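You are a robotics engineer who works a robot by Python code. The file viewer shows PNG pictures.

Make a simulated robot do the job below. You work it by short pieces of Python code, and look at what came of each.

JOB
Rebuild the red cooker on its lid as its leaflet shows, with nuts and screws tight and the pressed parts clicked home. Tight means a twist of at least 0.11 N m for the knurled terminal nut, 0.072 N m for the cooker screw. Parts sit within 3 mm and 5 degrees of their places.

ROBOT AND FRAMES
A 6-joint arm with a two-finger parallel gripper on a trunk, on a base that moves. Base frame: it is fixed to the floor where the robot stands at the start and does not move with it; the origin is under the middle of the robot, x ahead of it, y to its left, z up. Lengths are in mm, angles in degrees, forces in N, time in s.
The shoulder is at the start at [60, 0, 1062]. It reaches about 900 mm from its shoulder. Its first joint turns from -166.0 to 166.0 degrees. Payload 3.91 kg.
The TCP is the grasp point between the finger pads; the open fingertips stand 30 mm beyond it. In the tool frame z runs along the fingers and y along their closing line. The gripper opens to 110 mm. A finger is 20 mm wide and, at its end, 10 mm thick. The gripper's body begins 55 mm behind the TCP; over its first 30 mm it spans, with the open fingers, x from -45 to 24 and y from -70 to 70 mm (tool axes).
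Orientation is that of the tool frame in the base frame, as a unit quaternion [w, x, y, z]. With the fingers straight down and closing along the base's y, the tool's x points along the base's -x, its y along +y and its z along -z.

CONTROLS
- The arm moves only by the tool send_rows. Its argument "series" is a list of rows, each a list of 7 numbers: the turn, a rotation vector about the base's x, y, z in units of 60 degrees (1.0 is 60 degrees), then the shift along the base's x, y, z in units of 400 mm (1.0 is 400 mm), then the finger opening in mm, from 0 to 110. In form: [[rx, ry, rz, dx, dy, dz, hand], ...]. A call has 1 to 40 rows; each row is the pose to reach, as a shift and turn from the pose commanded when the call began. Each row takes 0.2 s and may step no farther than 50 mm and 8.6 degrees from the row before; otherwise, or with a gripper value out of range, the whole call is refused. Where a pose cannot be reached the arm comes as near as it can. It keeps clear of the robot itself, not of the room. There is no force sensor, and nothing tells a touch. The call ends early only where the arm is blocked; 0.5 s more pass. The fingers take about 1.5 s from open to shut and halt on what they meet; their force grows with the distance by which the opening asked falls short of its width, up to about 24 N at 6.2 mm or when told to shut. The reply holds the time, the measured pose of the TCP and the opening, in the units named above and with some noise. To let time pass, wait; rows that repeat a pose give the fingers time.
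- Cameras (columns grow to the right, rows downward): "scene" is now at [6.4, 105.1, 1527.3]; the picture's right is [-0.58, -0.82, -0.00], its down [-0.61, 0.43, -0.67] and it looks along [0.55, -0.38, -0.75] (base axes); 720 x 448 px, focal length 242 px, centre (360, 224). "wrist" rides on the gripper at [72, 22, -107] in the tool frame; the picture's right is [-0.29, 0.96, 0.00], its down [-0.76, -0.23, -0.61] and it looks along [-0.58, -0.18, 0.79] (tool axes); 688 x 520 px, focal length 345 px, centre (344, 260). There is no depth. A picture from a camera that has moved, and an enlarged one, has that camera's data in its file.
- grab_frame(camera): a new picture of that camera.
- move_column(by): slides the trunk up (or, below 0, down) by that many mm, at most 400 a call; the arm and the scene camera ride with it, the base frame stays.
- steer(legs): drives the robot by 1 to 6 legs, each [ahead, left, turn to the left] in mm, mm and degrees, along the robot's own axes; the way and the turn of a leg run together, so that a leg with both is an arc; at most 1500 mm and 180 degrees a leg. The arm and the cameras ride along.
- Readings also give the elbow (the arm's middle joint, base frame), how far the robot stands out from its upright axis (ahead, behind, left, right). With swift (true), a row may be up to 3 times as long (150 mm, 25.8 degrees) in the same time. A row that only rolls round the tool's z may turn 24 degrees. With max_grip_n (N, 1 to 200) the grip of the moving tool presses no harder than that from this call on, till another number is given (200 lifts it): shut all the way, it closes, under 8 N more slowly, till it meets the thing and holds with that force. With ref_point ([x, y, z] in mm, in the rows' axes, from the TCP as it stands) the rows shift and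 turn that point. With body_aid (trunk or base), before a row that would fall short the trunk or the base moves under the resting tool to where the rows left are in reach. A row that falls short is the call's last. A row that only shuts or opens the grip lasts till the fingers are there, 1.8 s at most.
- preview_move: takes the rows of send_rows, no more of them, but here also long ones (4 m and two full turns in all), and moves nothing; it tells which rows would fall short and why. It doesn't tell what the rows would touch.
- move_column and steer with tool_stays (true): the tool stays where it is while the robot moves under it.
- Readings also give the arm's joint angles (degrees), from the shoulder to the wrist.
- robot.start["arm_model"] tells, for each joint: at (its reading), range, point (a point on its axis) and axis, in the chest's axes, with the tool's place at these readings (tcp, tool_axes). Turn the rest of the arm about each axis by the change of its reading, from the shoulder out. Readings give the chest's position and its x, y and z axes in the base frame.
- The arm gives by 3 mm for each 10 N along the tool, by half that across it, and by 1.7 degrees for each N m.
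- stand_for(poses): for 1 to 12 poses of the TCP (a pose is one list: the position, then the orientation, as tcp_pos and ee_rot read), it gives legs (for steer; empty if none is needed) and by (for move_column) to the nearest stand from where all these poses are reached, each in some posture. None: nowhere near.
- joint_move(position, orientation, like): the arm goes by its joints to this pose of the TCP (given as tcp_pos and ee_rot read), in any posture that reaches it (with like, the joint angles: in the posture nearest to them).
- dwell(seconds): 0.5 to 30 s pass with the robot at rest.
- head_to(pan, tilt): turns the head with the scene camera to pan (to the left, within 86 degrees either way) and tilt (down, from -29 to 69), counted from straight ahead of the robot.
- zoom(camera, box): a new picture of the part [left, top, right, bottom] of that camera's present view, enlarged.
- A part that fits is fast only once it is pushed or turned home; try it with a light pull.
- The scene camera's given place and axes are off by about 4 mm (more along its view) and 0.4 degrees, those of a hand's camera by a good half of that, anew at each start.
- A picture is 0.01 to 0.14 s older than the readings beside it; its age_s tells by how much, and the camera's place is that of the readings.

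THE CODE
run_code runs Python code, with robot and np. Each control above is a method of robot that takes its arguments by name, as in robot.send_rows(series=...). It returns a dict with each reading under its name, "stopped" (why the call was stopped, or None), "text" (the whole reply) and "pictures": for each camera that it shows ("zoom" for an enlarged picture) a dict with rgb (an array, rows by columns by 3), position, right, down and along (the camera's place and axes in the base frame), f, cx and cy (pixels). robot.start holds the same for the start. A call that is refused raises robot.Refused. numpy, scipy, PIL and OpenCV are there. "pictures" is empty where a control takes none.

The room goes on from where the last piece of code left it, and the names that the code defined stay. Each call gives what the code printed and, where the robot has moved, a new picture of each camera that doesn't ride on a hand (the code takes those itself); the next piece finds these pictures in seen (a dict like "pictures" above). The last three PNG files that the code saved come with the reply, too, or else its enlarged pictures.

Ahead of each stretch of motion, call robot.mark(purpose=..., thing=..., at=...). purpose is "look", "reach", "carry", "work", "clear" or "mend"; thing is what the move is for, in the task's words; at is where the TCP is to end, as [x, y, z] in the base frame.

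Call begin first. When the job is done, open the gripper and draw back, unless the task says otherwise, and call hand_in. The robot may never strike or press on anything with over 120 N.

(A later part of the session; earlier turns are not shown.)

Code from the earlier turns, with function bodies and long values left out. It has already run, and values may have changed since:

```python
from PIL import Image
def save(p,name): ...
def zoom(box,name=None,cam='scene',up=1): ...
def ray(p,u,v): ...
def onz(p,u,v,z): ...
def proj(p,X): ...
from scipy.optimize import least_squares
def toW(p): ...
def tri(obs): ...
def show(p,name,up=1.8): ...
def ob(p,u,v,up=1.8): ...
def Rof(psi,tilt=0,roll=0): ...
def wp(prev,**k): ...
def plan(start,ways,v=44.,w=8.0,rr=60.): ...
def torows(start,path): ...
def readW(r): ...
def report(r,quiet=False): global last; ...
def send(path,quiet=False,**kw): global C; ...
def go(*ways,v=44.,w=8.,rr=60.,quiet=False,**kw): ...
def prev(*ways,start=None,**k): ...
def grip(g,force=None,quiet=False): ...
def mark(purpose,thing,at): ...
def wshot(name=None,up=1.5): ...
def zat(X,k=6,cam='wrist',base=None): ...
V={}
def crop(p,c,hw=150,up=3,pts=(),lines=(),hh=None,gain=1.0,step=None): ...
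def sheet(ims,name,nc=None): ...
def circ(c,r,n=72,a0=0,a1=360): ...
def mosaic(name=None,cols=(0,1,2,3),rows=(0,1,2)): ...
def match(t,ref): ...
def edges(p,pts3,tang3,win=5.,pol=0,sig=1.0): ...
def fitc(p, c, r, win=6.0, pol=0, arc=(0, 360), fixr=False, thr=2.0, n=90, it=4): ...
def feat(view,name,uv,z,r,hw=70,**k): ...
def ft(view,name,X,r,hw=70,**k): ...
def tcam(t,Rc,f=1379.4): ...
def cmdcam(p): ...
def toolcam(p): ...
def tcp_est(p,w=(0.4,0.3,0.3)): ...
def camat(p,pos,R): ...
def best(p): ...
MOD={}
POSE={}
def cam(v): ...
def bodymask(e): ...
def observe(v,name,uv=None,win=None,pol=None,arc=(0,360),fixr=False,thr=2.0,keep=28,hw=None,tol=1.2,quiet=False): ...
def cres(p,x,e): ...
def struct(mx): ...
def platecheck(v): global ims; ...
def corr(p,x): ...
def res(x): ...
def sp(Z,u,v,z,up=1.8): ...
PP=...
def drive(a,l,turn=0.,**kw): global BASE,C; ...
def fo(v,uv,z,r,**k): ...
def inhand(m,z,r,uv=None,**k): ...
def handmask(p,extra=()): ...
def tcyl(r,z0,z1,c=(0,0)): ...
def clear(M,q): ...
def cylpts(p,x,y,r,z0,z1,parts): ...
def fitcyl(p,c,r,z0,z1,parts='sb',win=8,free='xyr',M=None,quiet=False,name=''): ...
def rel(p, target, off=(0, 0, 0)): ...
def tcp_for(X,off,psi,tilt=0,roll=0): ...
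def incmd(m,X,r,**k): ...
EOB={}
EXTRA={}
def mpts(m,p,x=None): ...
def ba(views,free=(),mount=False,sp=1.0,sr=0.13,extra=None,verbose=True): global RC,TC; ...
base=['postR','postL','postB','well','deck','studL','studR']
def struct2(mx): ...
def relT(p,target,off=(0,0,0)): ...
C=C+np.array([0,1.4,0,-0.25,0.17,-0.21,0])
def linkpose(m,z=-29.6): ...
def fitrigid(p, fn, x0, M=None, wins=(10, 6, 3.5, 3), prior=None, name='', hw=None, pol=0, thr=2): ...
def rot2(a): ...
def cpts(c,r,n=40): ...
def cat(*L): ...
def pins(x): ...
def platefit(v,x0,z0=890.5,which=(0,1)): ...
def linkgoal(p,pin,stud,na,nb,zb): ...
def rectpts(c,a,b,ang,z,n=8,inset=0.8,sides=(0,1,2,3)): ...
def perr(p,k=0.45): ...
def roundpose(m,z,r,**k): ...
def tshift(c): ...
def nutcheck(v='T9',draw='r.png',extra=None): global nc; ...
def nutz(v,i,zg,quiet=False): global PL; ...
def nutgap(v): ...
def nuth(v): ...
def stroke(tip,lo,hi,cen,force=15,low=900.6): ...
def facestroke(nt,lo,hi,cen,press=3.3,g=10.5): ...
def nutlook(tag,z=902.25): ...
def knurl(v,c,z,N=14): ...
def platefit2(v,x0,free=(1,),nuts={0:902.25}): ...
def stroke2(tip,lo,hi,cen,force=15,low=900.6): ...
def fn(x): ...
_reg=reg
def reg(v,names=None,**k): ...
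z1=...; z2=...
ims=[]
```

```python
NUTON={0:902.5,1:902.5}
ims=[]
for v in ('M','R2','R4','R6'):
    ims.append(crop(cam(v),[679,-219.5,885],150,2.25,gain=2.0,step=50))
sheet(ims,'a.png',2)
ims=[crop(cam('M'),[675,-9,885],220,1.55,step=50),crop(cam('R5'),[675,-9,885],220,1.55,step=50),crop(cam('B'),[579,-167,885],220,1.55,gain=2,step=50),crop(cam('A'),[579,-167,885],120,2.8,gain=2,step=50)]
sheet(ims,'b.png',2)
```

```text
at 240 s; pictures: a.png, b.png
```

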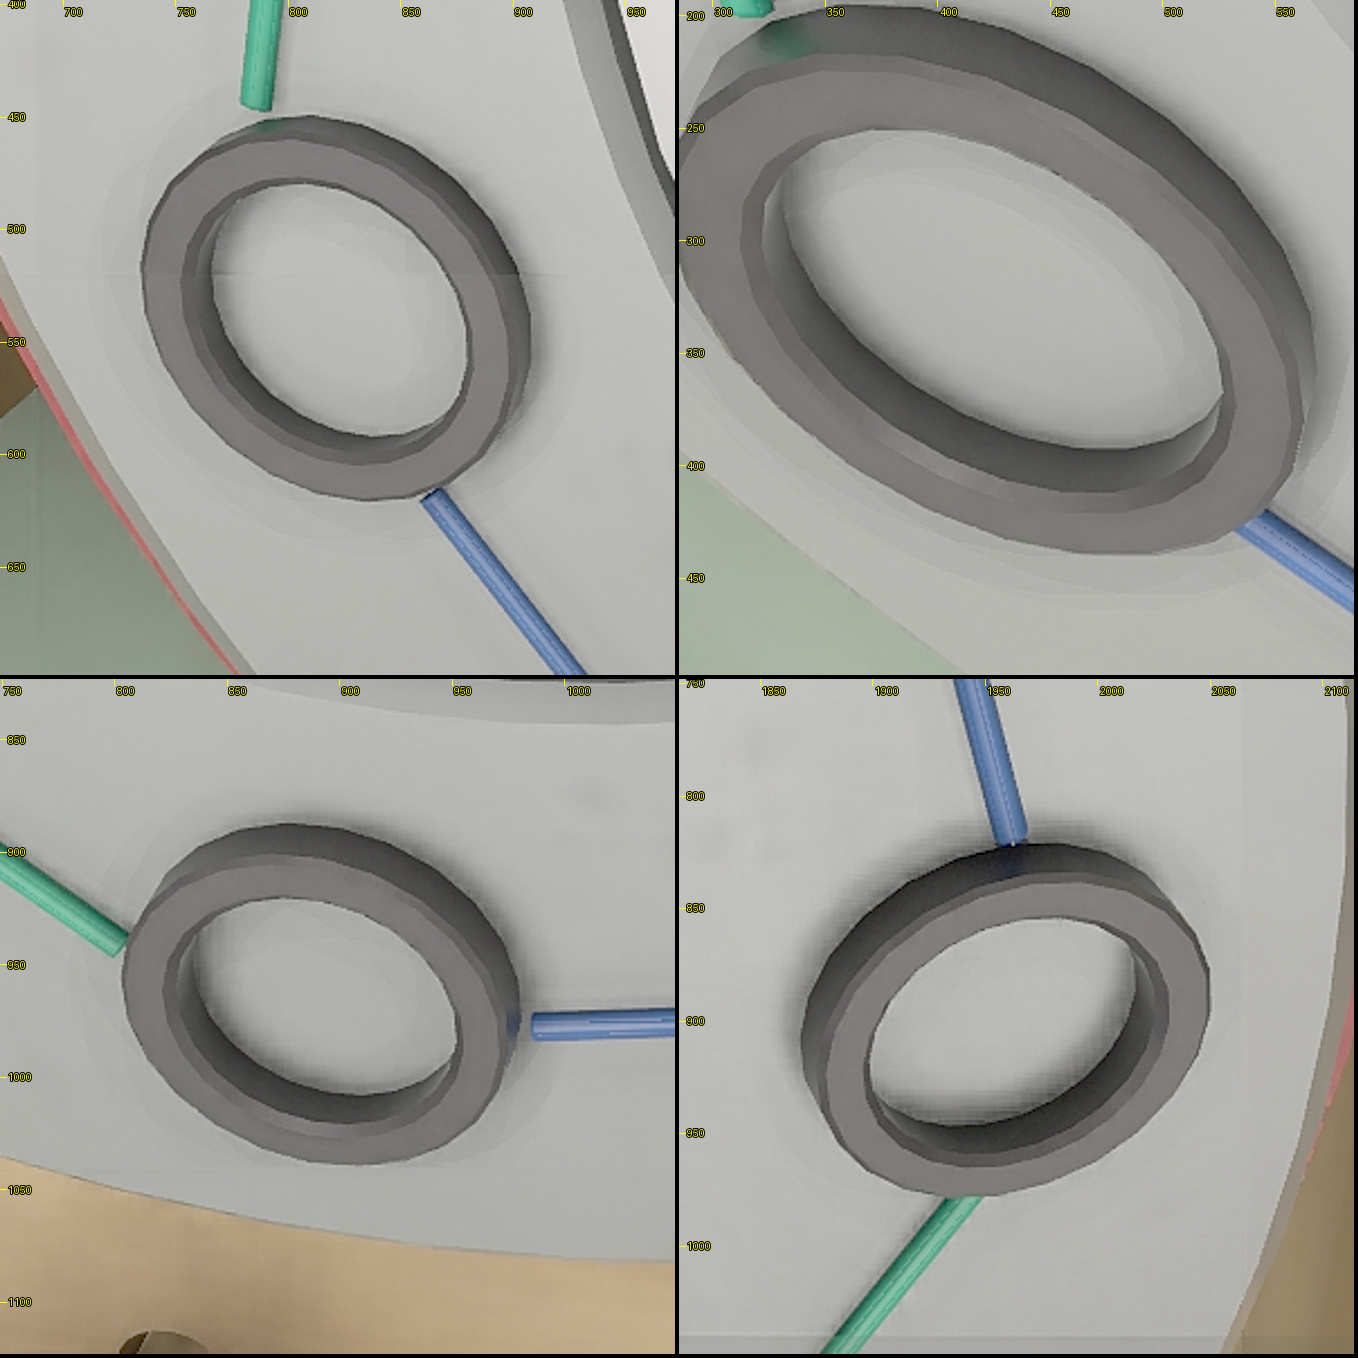

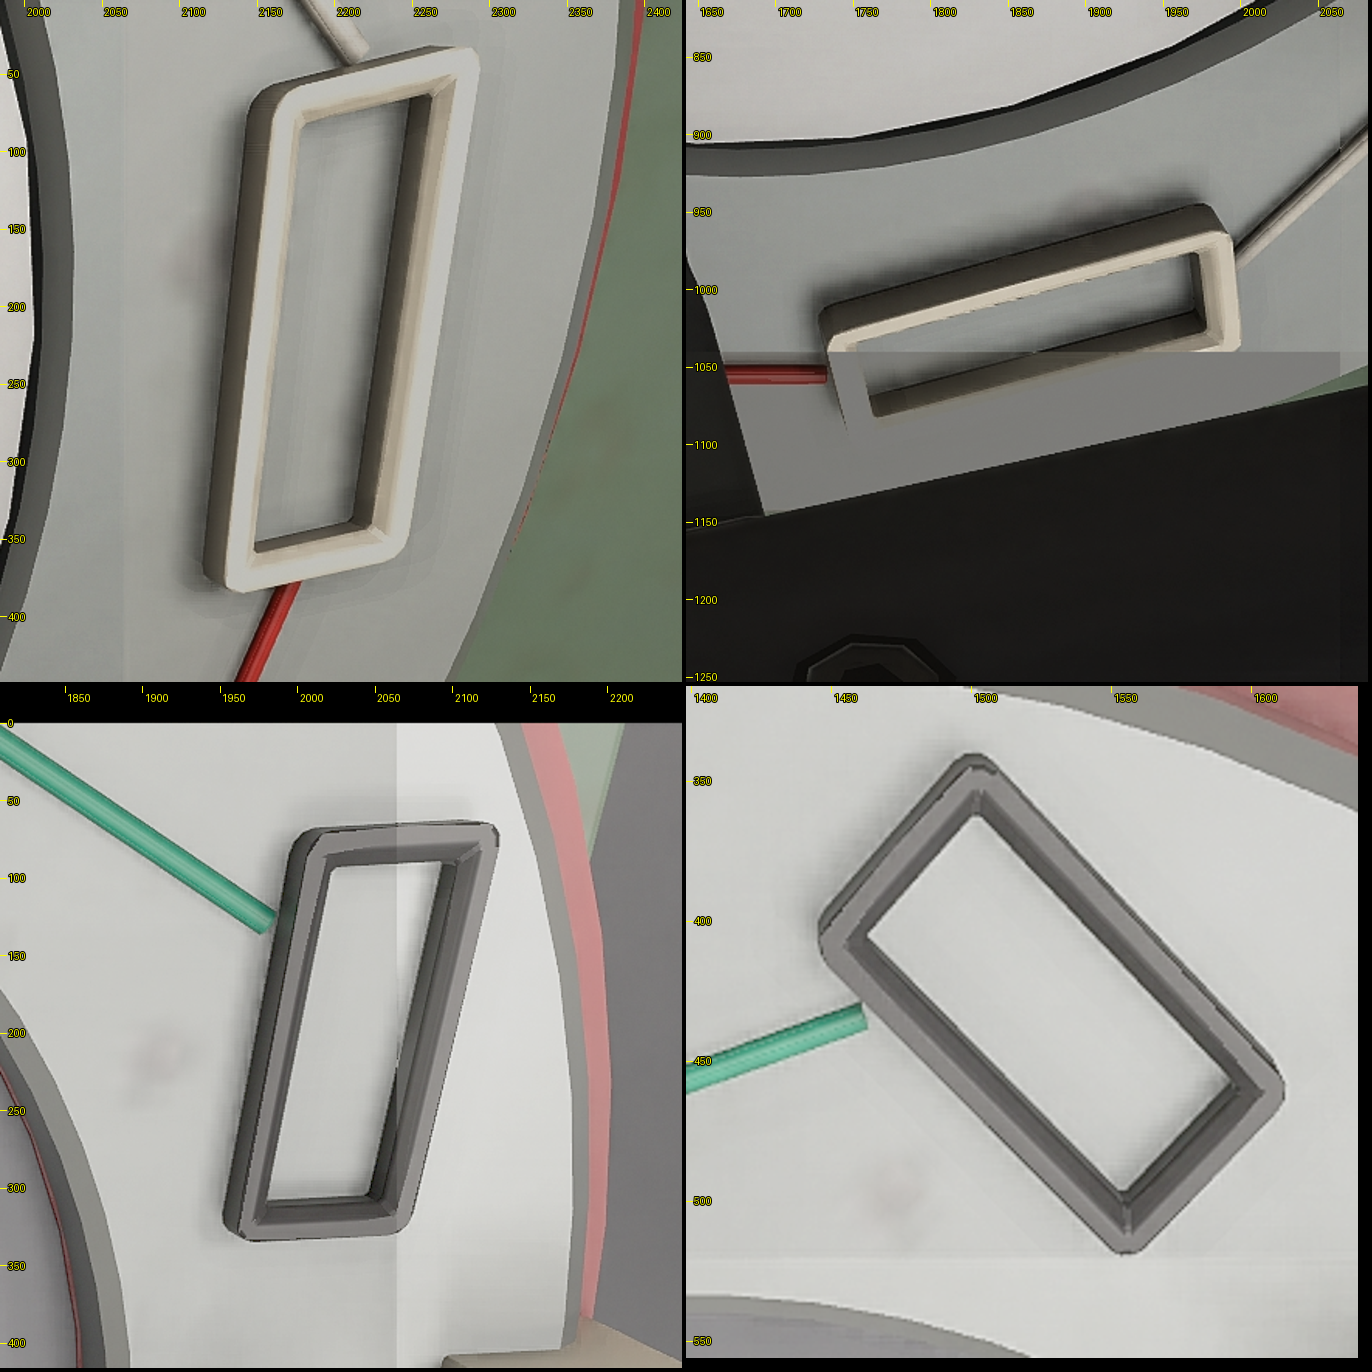

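```python
import inspect
import os
print([f for f in os.listdir('.') if f.endswith('.png')])
g=robot.grab_frame(camera='scene')['pictures']['scene']
Image.fromarray(g['rgb']).resize((1440,896),Image.LANCZOS).save('sc.png')
print(PP)
for k in V: 
    if 'C' in V[k]: print(k,np.round(V[k]['C'],1),V[k]['rgb'].shape)
print(os.getcwd())
```

```text
['r.png', 'a.png', 'c.png', 'b.png']
{'bead1': array([ 985.11, -441.86,  752.  ]), 'bead2': array([1054.12, -572.65,  752.  ]), 'therm': array([ 952.37, -517.52,  770.  ]), 'foot3': array([ 984.9 , -600.55,  754.  ]), 'nut2': array([ 886.15, -640.27,  752.  ]), 'fuse': array([ 885.42, -465.02,  752.  ]), 'block': array([ 893.09, -252.03,  756.  ]), 'screw1': array([ 903.26, -320.2 ,  762.  ]), 'screw2': array([ 903.63, -360.98,  762.  ]), 'screw3': array([ 904.73, -400.99,  762.  ]), 'knob': array([ 668.14, -525.79,  825.  ]), 'redL': array([812.89, 207.08, 744.  ]), 'redR': array([819.52, 161.28, 744.  ]), 'blueF': array([746.6, 220.9, 744. ]), 'blueN': array([699.24, 219.28, 744.  ]), 'spring': array([696.39, 167.4 , 752.  ]), 'orange': array([635.6 , 191.73, 754.  ]), 'brown': array([603.84, 337.53, 755.  ]), 'foot1': array([568.9 , 400.99, 753.  ]), 'nut1': array([517.74, 186.5 , 752.  ]), 'lever1': array([577.29, 205.51, 749.  ]), 'lever2': array([571.57, 109.39, 749.  ]), 'switch': array([691.06,  55.99, 759.  ]), 'foot2': array([998.09, 309.23, 753.  ]), 'drv': array([ 649.52, -327.54,  964.  ]), 'hand': array([ 578.6 , -344.58,  915.  ])}
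A [ 600. -190. 1085.  240.    0.    0.   84.] (1560, 2752, 3)
B [ 680. -120. 1020.  285.    0.    0.   84.] (1560, 2752, 3)
C [752. 330. 880. 355.   0.   0.  84.] (1560, 2752, 3)
D [748.6 342.  825.  358.5   0.    0.   70. ] (1560, 2752, 3)
E [750.  339.2 786.  358.8   0.    0.   60. ] (1560, 2752, 3)
F [751.3 339.6 784.8 358.8   0.    0.   36. ] (1560, 2752, 3)
a [ 600. -190. 1085.  240.    0.    0.   84.] (1560, 2752, 3)
b [ 680. -120. 1020.  285.    0.    0.   84.] (1560, 2752, 3)
G [ 671.5 -115.3  985.   181.1    0.     0.    36. ] (1560, 2752, 3)
H [ 671.8 -115.   932.   181.1    0.     0.    36. ] (1560, 2752, 3)
I [ 672.9 -113.1  927.5  181.1    0.     0.    36. ] (1560, 2752, 3)
J [ 673.  -114.2  920.   181.1    0.     0.    36. ] (1560, 2752, 3)
K [ 673.  -114.2  912.   181.1    0.     0.    36. ] (1560, 2752, 3)
L [ 673.  -114.2  908.5  181.1    0.     0.    36. ] (1560, 2752, 3)
M [ 700. -135. 1000.  186.    0.    0.   50.] (1560, 2752, 3)
N [ 794.  -298.8 1000.   186.5    0.     0.    50. ] (1560, 2752, 3)
O [ 982. -442.  830.  180.    0.    0.   34.] (1560, 2752, 3)
P [ 888.4 -644.5  776.7  190.     0.     0.    31. ] (1560, 2752, 3)
Q [ 889.3 -644.   777.9  190.     0.     0.     8. ] (1560, 2752, 3)
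R [727.  -91.5 962.  180.    0.    0.    6. ] (1560, 2752, 3)
S [728.5 -94.2 942.6 180.    0.    0.    6. ] (1560, 2752, 3)
T [728.  -94.1 911.3 180.    0.    0.    6. ] (1560, 2752, 3)
U [1045.  -574.4  814.5  172.   -24.     0.    32. ] (1560, 2752, 3)
R2 [ 721.3 -137.4  968.1  180.   -24.     0.     6. ] (1560, 2752, 3)
S2 [ 721.5 -139.7  942.7  180.   -24.     0.     6. ] (1560, 2752, 3)
T2 [ 720.6 -139.2  930.2  180.   -24.     0.     6. ] (1560, 2752, 3)
T3 [ 721.3 -138.4  912.   180.   -24.     0.     6. ] (1560, 2752, 3)
W1 [816.  182.  825.  278.2   0.    0.   30. ] (1560, 2752, 3)
R3 [738.5 -72.7 962.  239.8   0.    0.    5. ] (1560, 2752, 3)
S3 [740.1 -72.1 941.3 239.8   0.    0.    5. ] (1560, 2752, 3)
T4 [ 741.3 -154.9  934.7  121.7    0.     0.     5. ] (1560, 2752, 3)
T5 [ 741.8 -154.9  927.5  121.7    0.     0.     5. ] (1560, 2752, 3)
T6 [739.2 -71.1 921.  239.8   0.    0.    5. ] (1560, 2752, 3)
T7 [739.2 -71.4 919.4 239.8   0.    0.   24. ] (1560, 2752, 3)
W2 [722. 219. 815. 182.   0.   0.  28.] (1560, 2752, 3)
R4 [ 740.8 -155.4  952.   121.8    0.     0.     5. ] (1560, 2752, 3)
S4 [ 742.6 -154.3  941.7  121.7    0.     0.     5. ] (1560, 2752, 3)
T8 [ 741.2 -154.9  921.7  121.7    0.     0.    24. ] (1560, 2752, 3)
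W3 [518. 186. 820. 280.   0.   0.  36.] (1560, 2752, 3)
R5 [728.8 -91.4 954.5 268.    0.    0.    8. ] (1560, 2752, 3)
S5 [727.8 -91.6 944.1 268.    0.    0.    8. ] (1560, 2752, 3)
T9 [ 727.4 -136.5  925.5  114.     0.     0.    28. ] (1560, 2752, 3)
T10 [727.6 -91.9 932.3 371.    0.    0.   28. ] (1560, 2752, 3)
T11 [727.6 -92.1 931.9  41.    0.    0.    8. ] (1560, 2752, 3)
W4 [ 887.6 -644.8  815.   190.     0.     0.    34. ] (1560, 2752, 3)
R6 [ 728.  -137.3  955.1  368.     0.     0.     8. ] (1560, 2752, 3)
S6 [ 728.5 -136.9  944.2  368.     0.     0.     8. ] (1560, 2752, 3)
/workdir/runs/start0
at 240 s; pictures: sc.png
```

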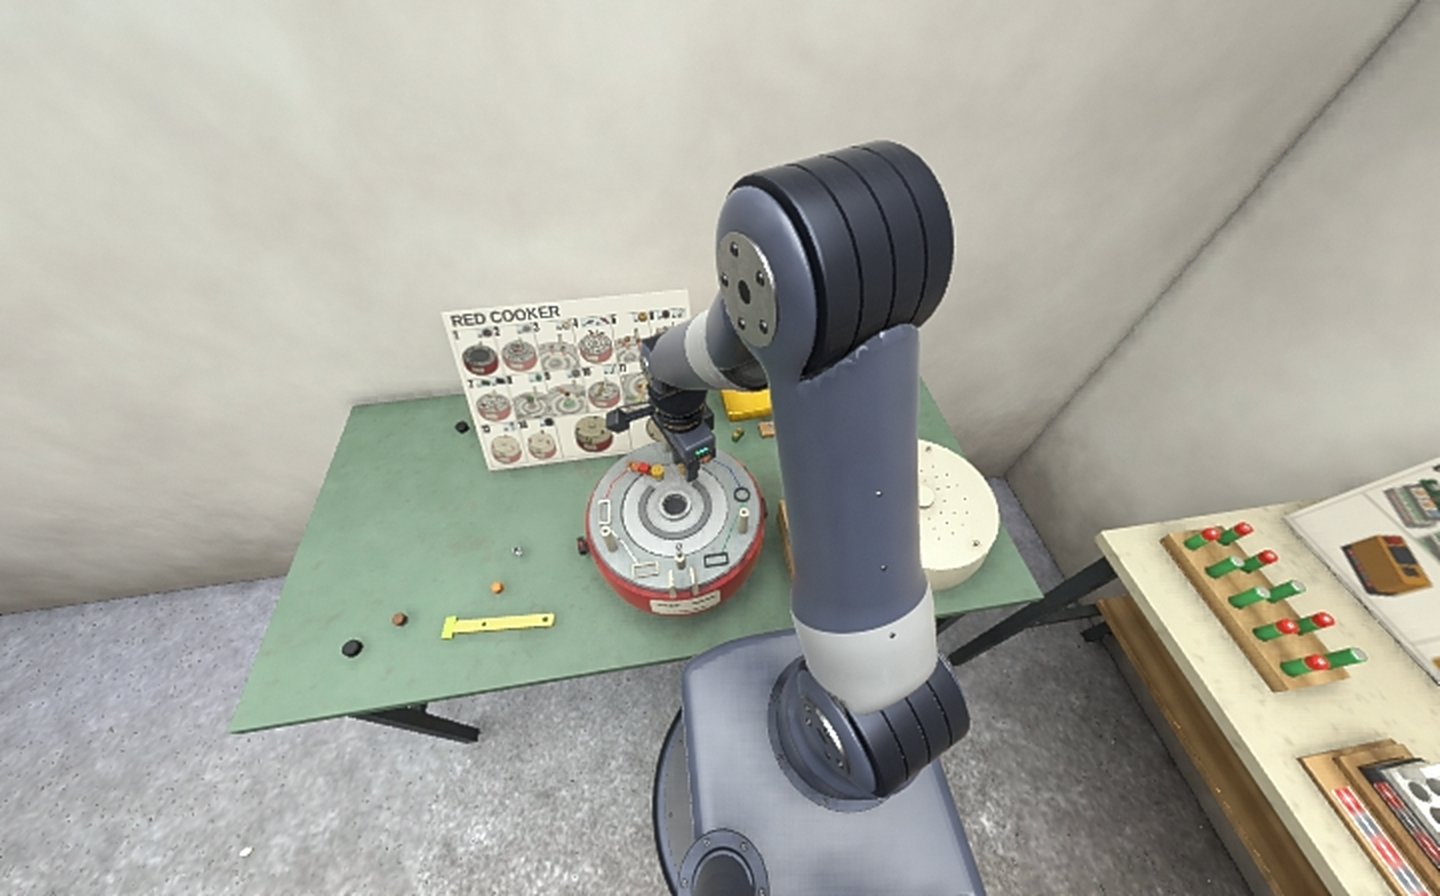

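```python
for v in ['A','B','M','N']:
    pass
ims=[Image.fromarray(V[v]['rgb']).resize((1032,585)) for v in ['A','B','M','N']]
W=Image.new('RGB',(2064,1170))
for i,im in enumerate(ims): W.paste(im,((i%2)*1032,(i//2)*585))
W.save('a.png')
z=zoom((220,150,300,200),'b.png',up=2)
z=zoom((225,185,305,235),'c.png',up=2)
```

```text
at 240 s; pictures: b.png, c.png
```

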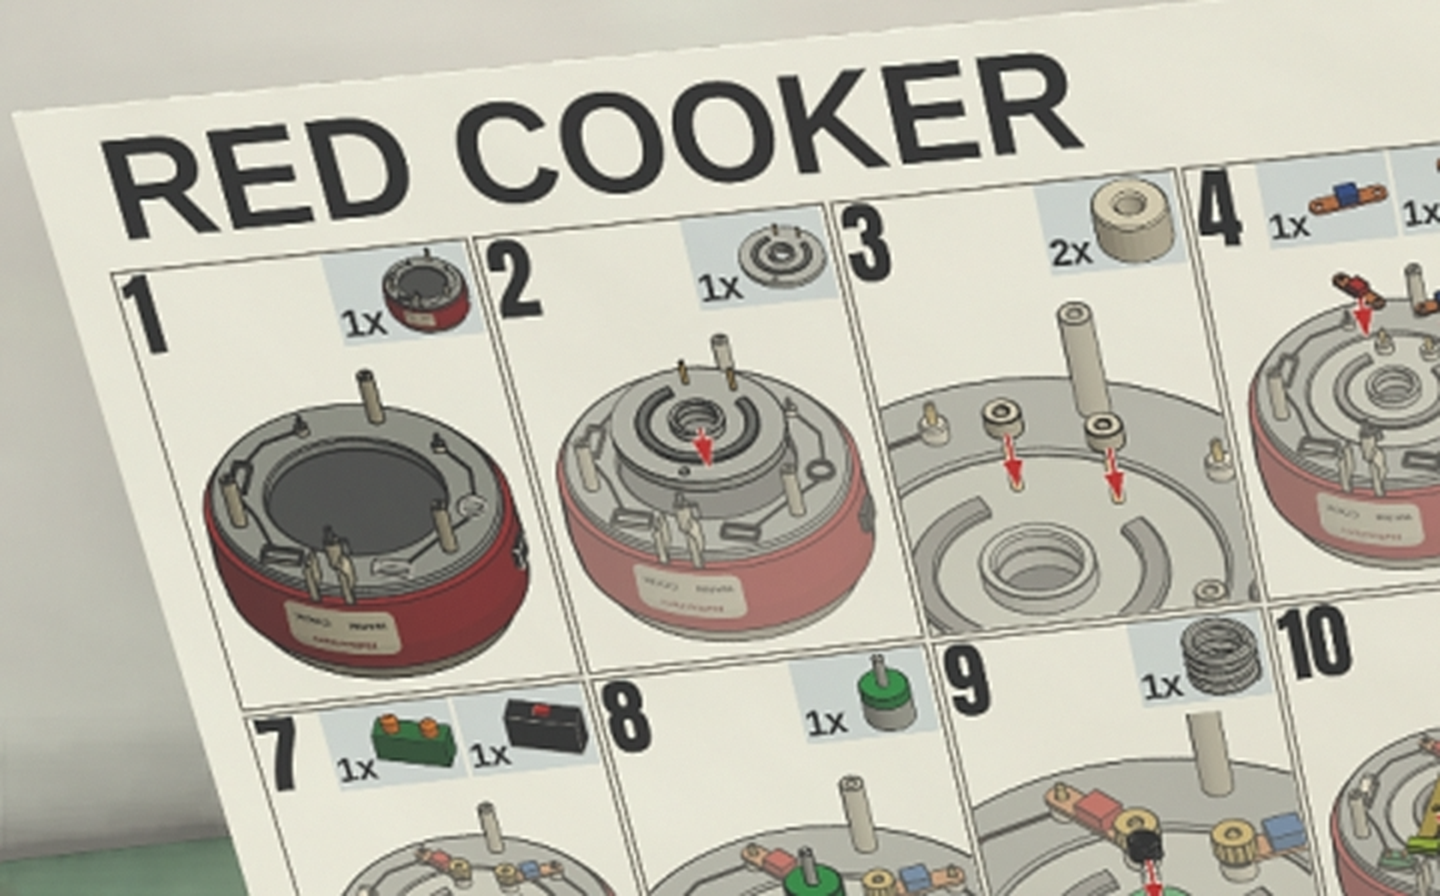

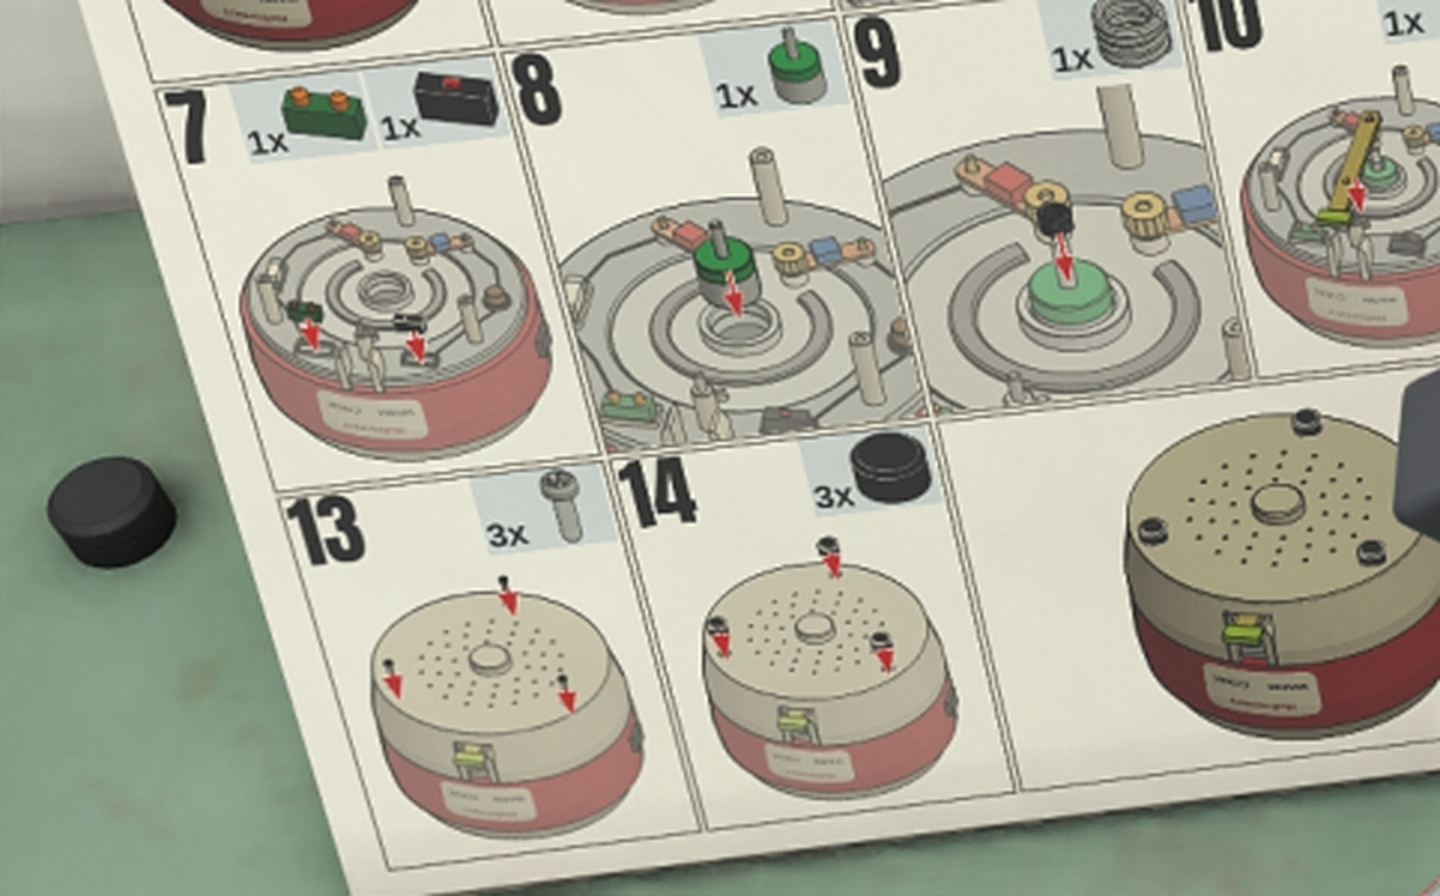

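```python
print(POSE.keys())
SOCK={'ring':(679,-219.5),'fuse':(675,-9),'blk':(579,-167),'wht':(577.5,-66.5)}
for s,c in SOCK.items():
    X=np.array([c[0],c[1],885.])
    out=[]
    for v in POSE:
        if v not in V: continue
        p=cam(v); q=proj(p,X); d=np.linalg.norm(X-p['position']); h,w=p['rgb'].shape[:2]
        if 100<q[0]<w-100 and 100<q[1]<h-100 and (X-p['position'])@p['along']>0:
            M=handmask(V[v],EXTRA.get(v,()))
            if p['rgb'][int(q[1]),int(q[0])].sum()>0 and M[int(q[1]),int(q[0])]==0: out.append((v,int(d)))
    print(s,out)
```

```text
dict_keys(['A', 'B', 'G', 'H', 'I', 'J', 'K', 'L', 'M', 'R', 'S', 'N', 'T', 'R2', 'S2', 'T2', 'T3', 'R3', 'S3', 'T4', 'T5', 'T6', 'T7', 'R4', 'S4', 'T8', 'R5', 'S5', 'T10', 'T11', 'R6', 'S6', 'T9'])
ring [('A', 338), ('H', 214), ('I', 212), ('J', 205), ('K', 201), ('L', 199), ('M', 250), ('R', 240), ('S', 224), ('T', 202), ('R2', 199), ('S2', 178), ('T2', 170), ('T3', 158), ('T4', 214), ('T5', 209), ('R4', 225), ('S4', 220), ('T8', 204), ('T10', 231), ('R6', 228), ('S6', 221)]
fuse [('A', 408), ('B', 307), ('G', 239), ('H', 193), ('I', 187), ('J', 182), ('K', 176), ('L', 175), ('M', 254), ('R3', 218), ('S3', 201), ('T6', 185), ('T7', 184), ('R5', 236), ('S5', 229), ('T10', 220), ('T11', 204), ('R6', 259), ('S6', 253)]
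blk [('A', 320), ('B', 264), ('T9', 228)]
wht [('R5', 238), ('S5', 231)]
at 240 s; pictures: none, as the robot has not moved
```

```python
ims=[]
def cr(v,c,r=24,px=340,**k):
    p=cam(v) if isinstance(v,str) else v
    X=np.array(c,float); d=(X-p['position'])@p['along']; hw=int(p['f']*r/d*1.15)
    ims.append(crop(p,X,hw=hw,up=px/hw/2,step=50 if hw<200 else 200,**k))
for v in ['L','T3','T2','T5','T8','R6']: cr(v,(679,-219.5,884),r=20,px=440)
sheet(ims,'a.png',3)
ims=[]
for v in ['L','H','T7','T11','S5','M']: cr(v,(675,-9,884),r=26,px=440)
sheet(ims,'b.png',3)
ims=[]
for v in ['A','B','T9']: cr(v,(579,-167,884),r=26,px=440)
for v in ['R5','S5','A']: cr(v,(577.5,-66.5,884),r=26,px=440)
sheet(ims,'c.png',3)
```

```text
at 240 s; pictures: a.png, b.png, c.png
```

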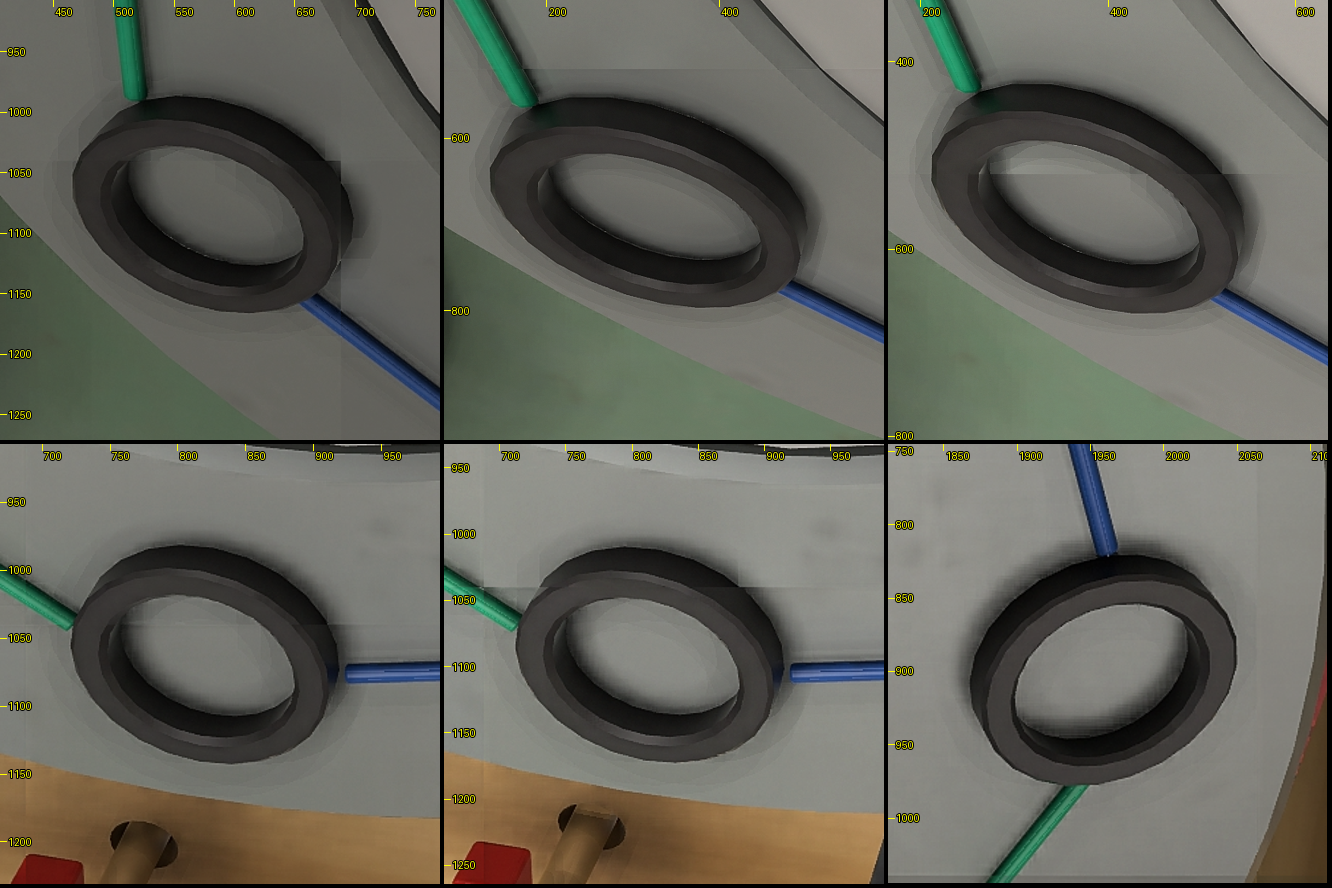

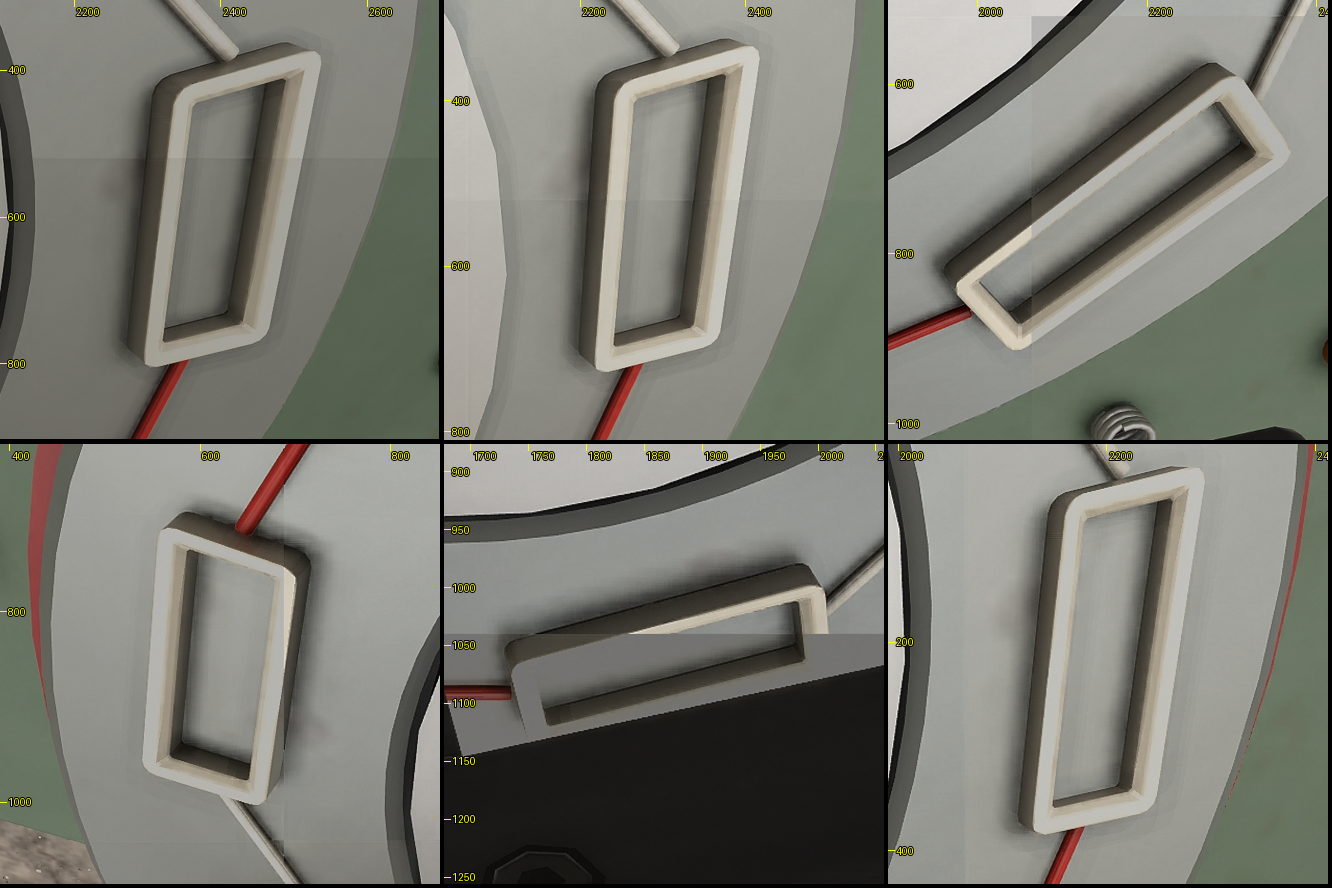

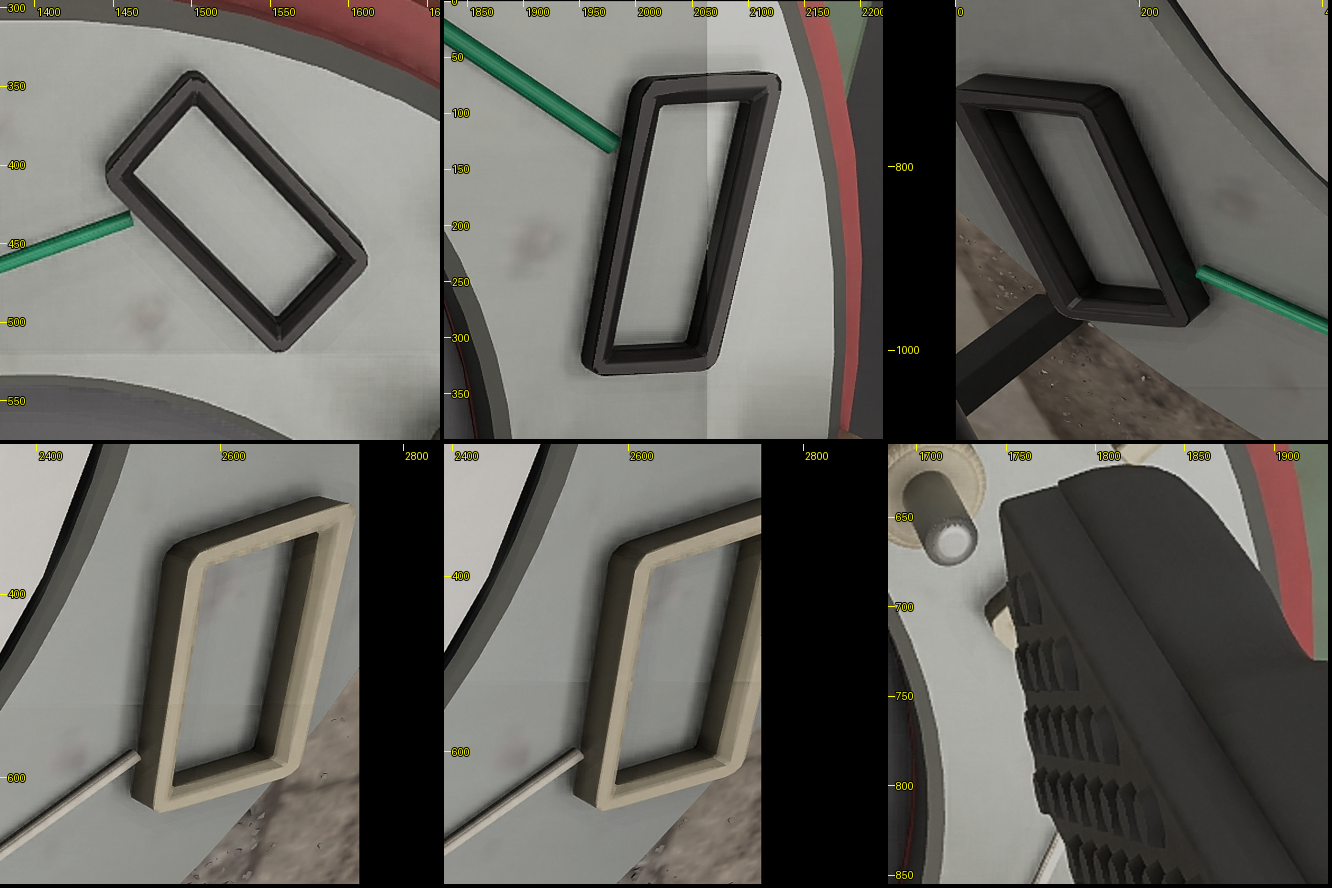

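```python
def mvfit(views,fn,x0,wins=(10,6,3.5,3),prior=None,name='',thr=2,masks=None,px=440,pol=0,show=True):
    x=np.array(x0,float); ps=[cam(v) if isinstance(v,str) else v for v in views]
    Ms=masks or [handmask(V[v],EXTRA.get(v,())) if isinstance(v,str) else np.zeros(v['rgb'].shape[:2],np.uint8) for v in views]
    for win in wins:
        obs=[]
        for p,M in zip(ps,Ms):
            X,T=fn(x,p); ok=clear(M,proj(p,X)); e,nn,st=edges(p,X,T,win,pol); obs.append((e,nn,ok&(st>thr)))
        def res(y):
            r=np.concatenate([((proj(p,fn(y,p)[0])-e)*nn).sum(1)[ok] for p,(e,nn,ok) in zip(ps,obs)])
            return r if prior is None else np.r_[r,(y-np.array(x0))/np.array(prior)]
        s=least_squares(res,x,loss='cauchy',f_scale=max(0.7,win/5)); x=s.x
    n=sum(o[2].sum() for o in obs); r=s.fun[:n]
    print(name,np.round(x,2),'inl %d/%d med %.2f'%((np.abs(r)<1.5).sum(),n,np.median(np.abs(r))))
    if show:
        for p,(e,nn,ok) in zip(ps,obs):
            X=fn(x,p)[0][ok]
            if len(X)<2: continue
            Q=proj(p,X); hw=int(np.ptp(Q,axis=0).max()/2*1.15+15)
            ims.append(crop(p,(Q.min(0)+Q.max(0))/2,hw=hw,up=px/hw/2,lines=[(X,0)],step=50 if hw<200 else 200))
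    return x
def arcp(c,r,z,a0,a1,n=14):
    a=np.radians(np.linspace(a0,a1,n))
    return np.c_[c[0]+r*np.cos(a),c[1]+r*np.sin(a),np.full(n,z)],np.c_[-np.sin(a),np.cos(a),0*a]
def cat2(L): return np.vstack([a for a,b in L]),np.vstack([b for a,b in L])
def azto(p,c): return np.degrees(np.arctan2(p['position'][1]-c[1],p['position'][0]-c[0]))
def ringfn(x,p):
    f,l,ro,ri,h,rn=x; a=azto(p,(679,-219.5)); z=881.4
    return cat2([arcp((f,l),ro,z+h,a+100,a+260,20),arcp((f,l),ro,z,a-70,a+70),arcp((f,l),ri,z,a+130,a+230),arcp((f,l),rn,z+h,a-55,a+55)])
ims=[]
xr=mvfit(['L','T3','T2','T5','T8','R6'],ringfn,[679,-219.5,13.7,9.5,4,10.2],wins=(12,8,5,3.5,3),name='ring')
sheet(ims,'a.png',3)
def rfn(c0):
    def fn(x,p):
        f,l,ang,a,b,t,h,ch=x; z=881.4; L=[]
        for k,nv in enumerate([(1,0),(0,1),(-1,0),(0,-1)]):
            nw=rot2(c0[2])@np.array(nv,float); d=(p['position'][:2]-np.array(c0[:2]))@nw
            half=(c0[3] if k%2==0 else c0[4])
            if d>half+15:   # side faces the camera
                L.append(rectpts((f,l),a+t,b+t,ang,z,n=10,inset=3,sides=(k,)))
                L.append(rectpts((f,l),a+ch,b+ch,ang,z+h,n=10,inset=2.5,sides=(k,)))
            elif d<-10:
                L.append(rectpts((f,l),a+t,b+t,ang,z+h,n=10,inset=3,sides=(k,)))
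                L.append(rectpts((f,l),a,b,ang,z,n=10,inset=3,sides=(k,)))
        return cat2(L)
    return fn
for v,uv in [('L',[(2295,757),(2410,735),(2485,410),(2365,440)])]:
    p=cam(v); print([np.round(onz(p,u,w,881.4),1) for u,w in uv])
```

```text
ring [ 677.65 -219.3    12.75    9.76    4.46    9.67] inl 292/342 med 0.49
[array([691.7, -15.6, 881.4]), array([692.4,  -3.9, 881.4]), array([658.8,  -2.5, 881.4]), array([658.5, -13. , 881.4])]
at 240 s; pictures: a.png
```

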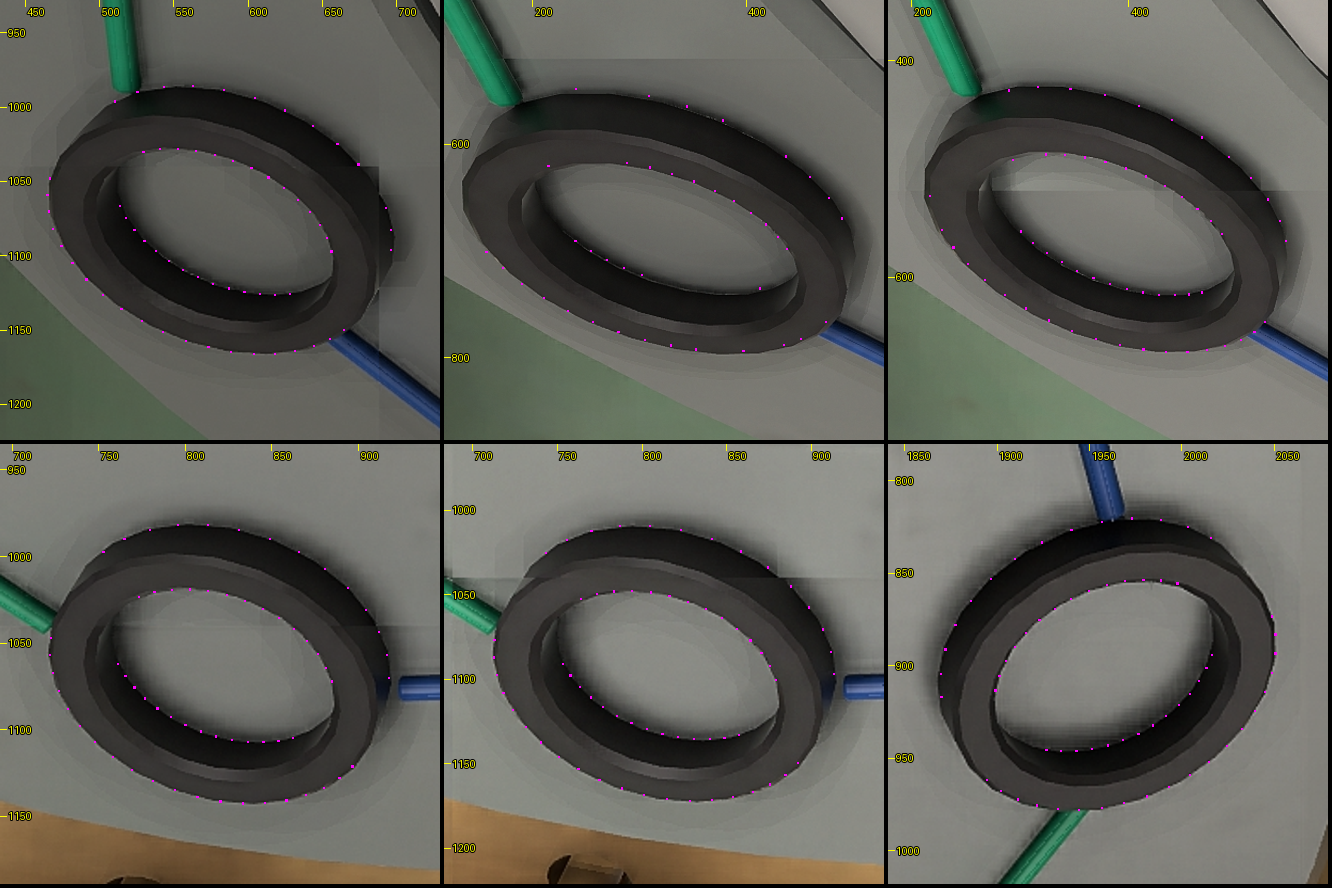

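```python
def ringfn(x,p):
    f,l,ro,ri,zt,rn,z=x; a=azto(p,(679,-219.5))
    return cat2([arcp((f,l),ro,zt,a+100,a+260,20),arcp((f,l),ro,z,a-80,a+80),arcp((f,l),ri,z,a+115,a+245),arcp((f,l),rn,zt,a-65,a+65)])
ims=[]
xr=mvfit(['L','T3','T2','T5','T8','R6','S6','T10','R4','T','M','A'],ringfn,[677.65,-219.3,12.75,9.76,885.9,9.7,881.4],wins=(5,3.5,3),name='ring',show=False)
def rfn(c0):
    def fn(x,p):
        f,l,ang,a,b,t,zt,ch,z=x; L=[]
        for k,nv in enumerate([(1,0),(0,1),(-1,0),(0,-1)]):
            nw=rot2(c0[2])@np.array(nv,float); d=(p['position'][:2]-np.array(c0[:2]))@nw
            half=(c0[3] if k%2==0 else c0[4])
            if d>half+15:   # side faces the camera
                L.append(rectpts((f,l),a+t,b+t,ang,z,n=10,inset=3,sides=(k,)))
                L.append(rectpts((f,l),a+ch,b+ch,ang,zt,n=10,inset=2.5,sides=(k,)))
            elif d<-10:
                L.append(rectpts((f,l),a+t,b+t,ang,zt,n=10,inset=3,sides=(k,)))
                L.append(rectpts((f,l),a,b,ang,z,n=10,inset=3,sides=(k,)))
        return cat2(L)
    return fn
x0=[674.2,-9.3,0.87,17.5,6.3,2.5,886,0.3,881.4]
xf=mvfit(['L','H','T7','T11','R6','M'],rfn(x0),x0,wins=(14,10,7,5,3.5,3),name='fuse',prior=[3,3,3,3,3,2,2,1,0.3])
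sheet(ims,'a.png',3)
ims=[]
x0=[579,-167,0.87,7,15.5,2.5,886,0.3,881.4]
p=cam('A'); print([np.round(onz(p,u,w,886),1) for u,w in [(1500,340),(1612,460),(1555,520),(1445,405)]])
p=cam('R5'); print([np.round(onz(p,u,w,886),1) for u,w in [(2570,350),(2745,300),(2685,595),(2535,635)]])
```

```text
ring [ 677.73 -219.1    12.93    9.42  885.78    9.41  881.94] inl 629/678 med 0.26
fuse [674.6   -9.47   0.81  19.53   7.57   0.87 886.29  -1.68 881.48] inl 287/325 med 0.30
[array([ 568.8, -183.5,  886. ]), array([ 568.5, -149.2,  886. ]), array([ 585.3, -148.8,  886. ]), array([ 585.2, -182.9,  886. ])]
[array([584.8, -84.5, 886. ]), array([566.8, -83.8, 886. ]), array([565.7, -47.4, 886. ]), array([583.3, -47.8, 886. ])]
at 240 s; pictures: a.png
```

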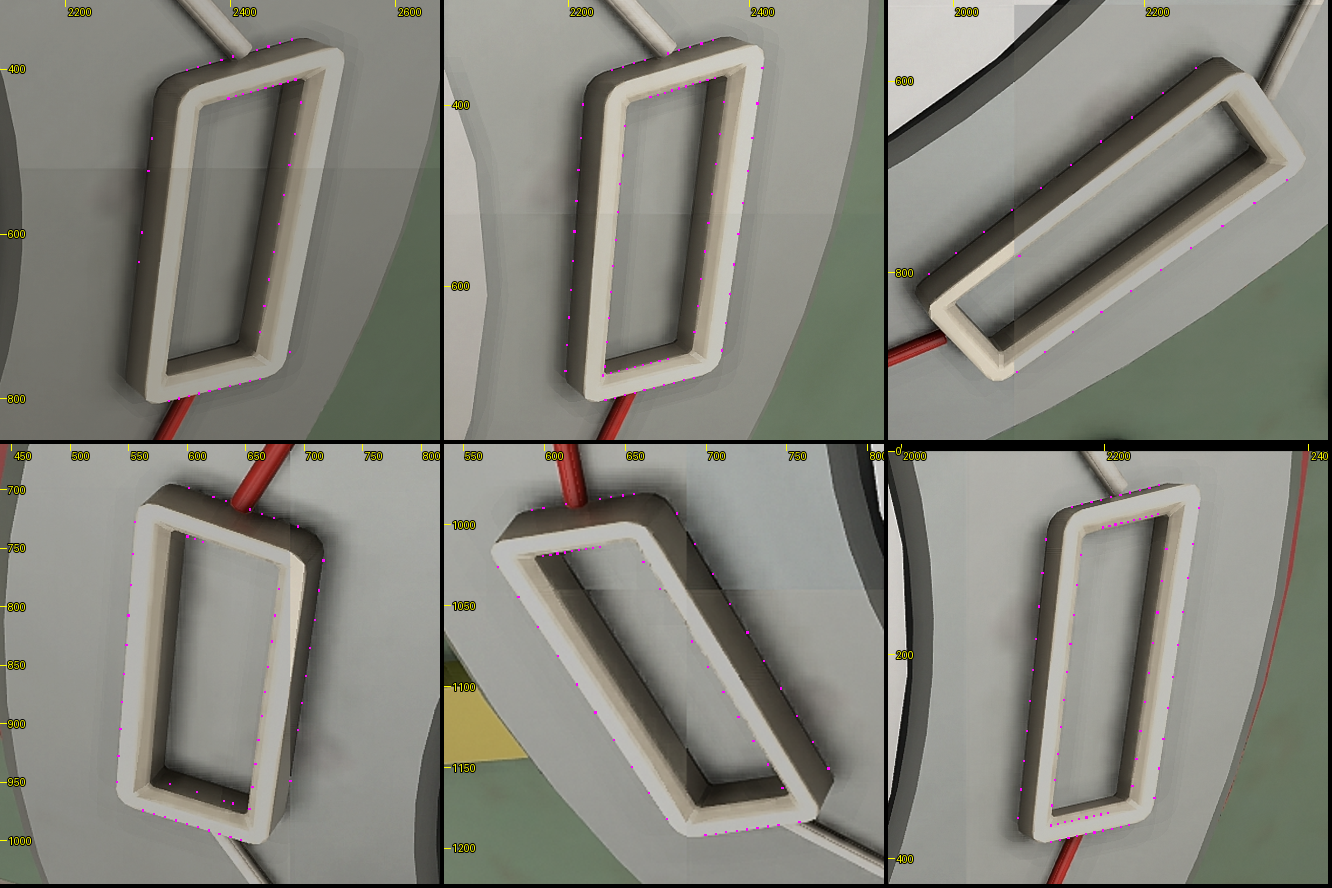

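```python
ims=[]
x0=[674.6,-9.47,0.85,17.9,5.9,2.5,886.1,0.0,881.6]
xf=mvfit(['L','H','T7','T11','R6','M'],rfn(x0),x0,wins=(6,4,3),name='fuse',prior=[3,3,3,3,3,2,2,1,0.5],px=330)
x0=[577,-166.1,0.87,6.0,15,2.5,886,0.0,881.6]
xb=mvfit(['A','B','T9'],rfn(x0),x0,wins=(9,6,4,3),name='blk',prior=[3,3,1,3,3,.2,.2,.2,0.2],px=330)
x0=[575.3,-65.9,0.87,6.4,15.9,2.5,886,0.0,881.6]
xw=mvfit(['R5','S5'],rfn(x0),x0,wins=(9,6,4,3),name='wht',prior=[3,3,1,3,3,.2,.2,.2,0.2],px=330)
sheet(ims,'a.png',4)
CK=np.array([672.12,-114.34])
for x in (xr,xf,xb,xw): print(rot2(-0.87)@(x[:2]-CK))
```

```text
fuse [674.59  -9.46   0.82  17.29   5.35   3.1  886.3    0.55 881.46] inl 348/376 med 0.25
blk [ 577.01 -165.6     0.83    5.75   14.27    3.24  885.4     0.25  881.79] inl 199/223 med 0.32
wht [574.61 -64.95   0.98   5.41  14.34   4.98 883.77   1.24 881.62] inl 142/146 med 0.23
[   4.02 -104.84]
[  4.06 104.83]
[-95.88 -49.81]
[-96.75  50.86]
at 240 s; pictures: a.png
```

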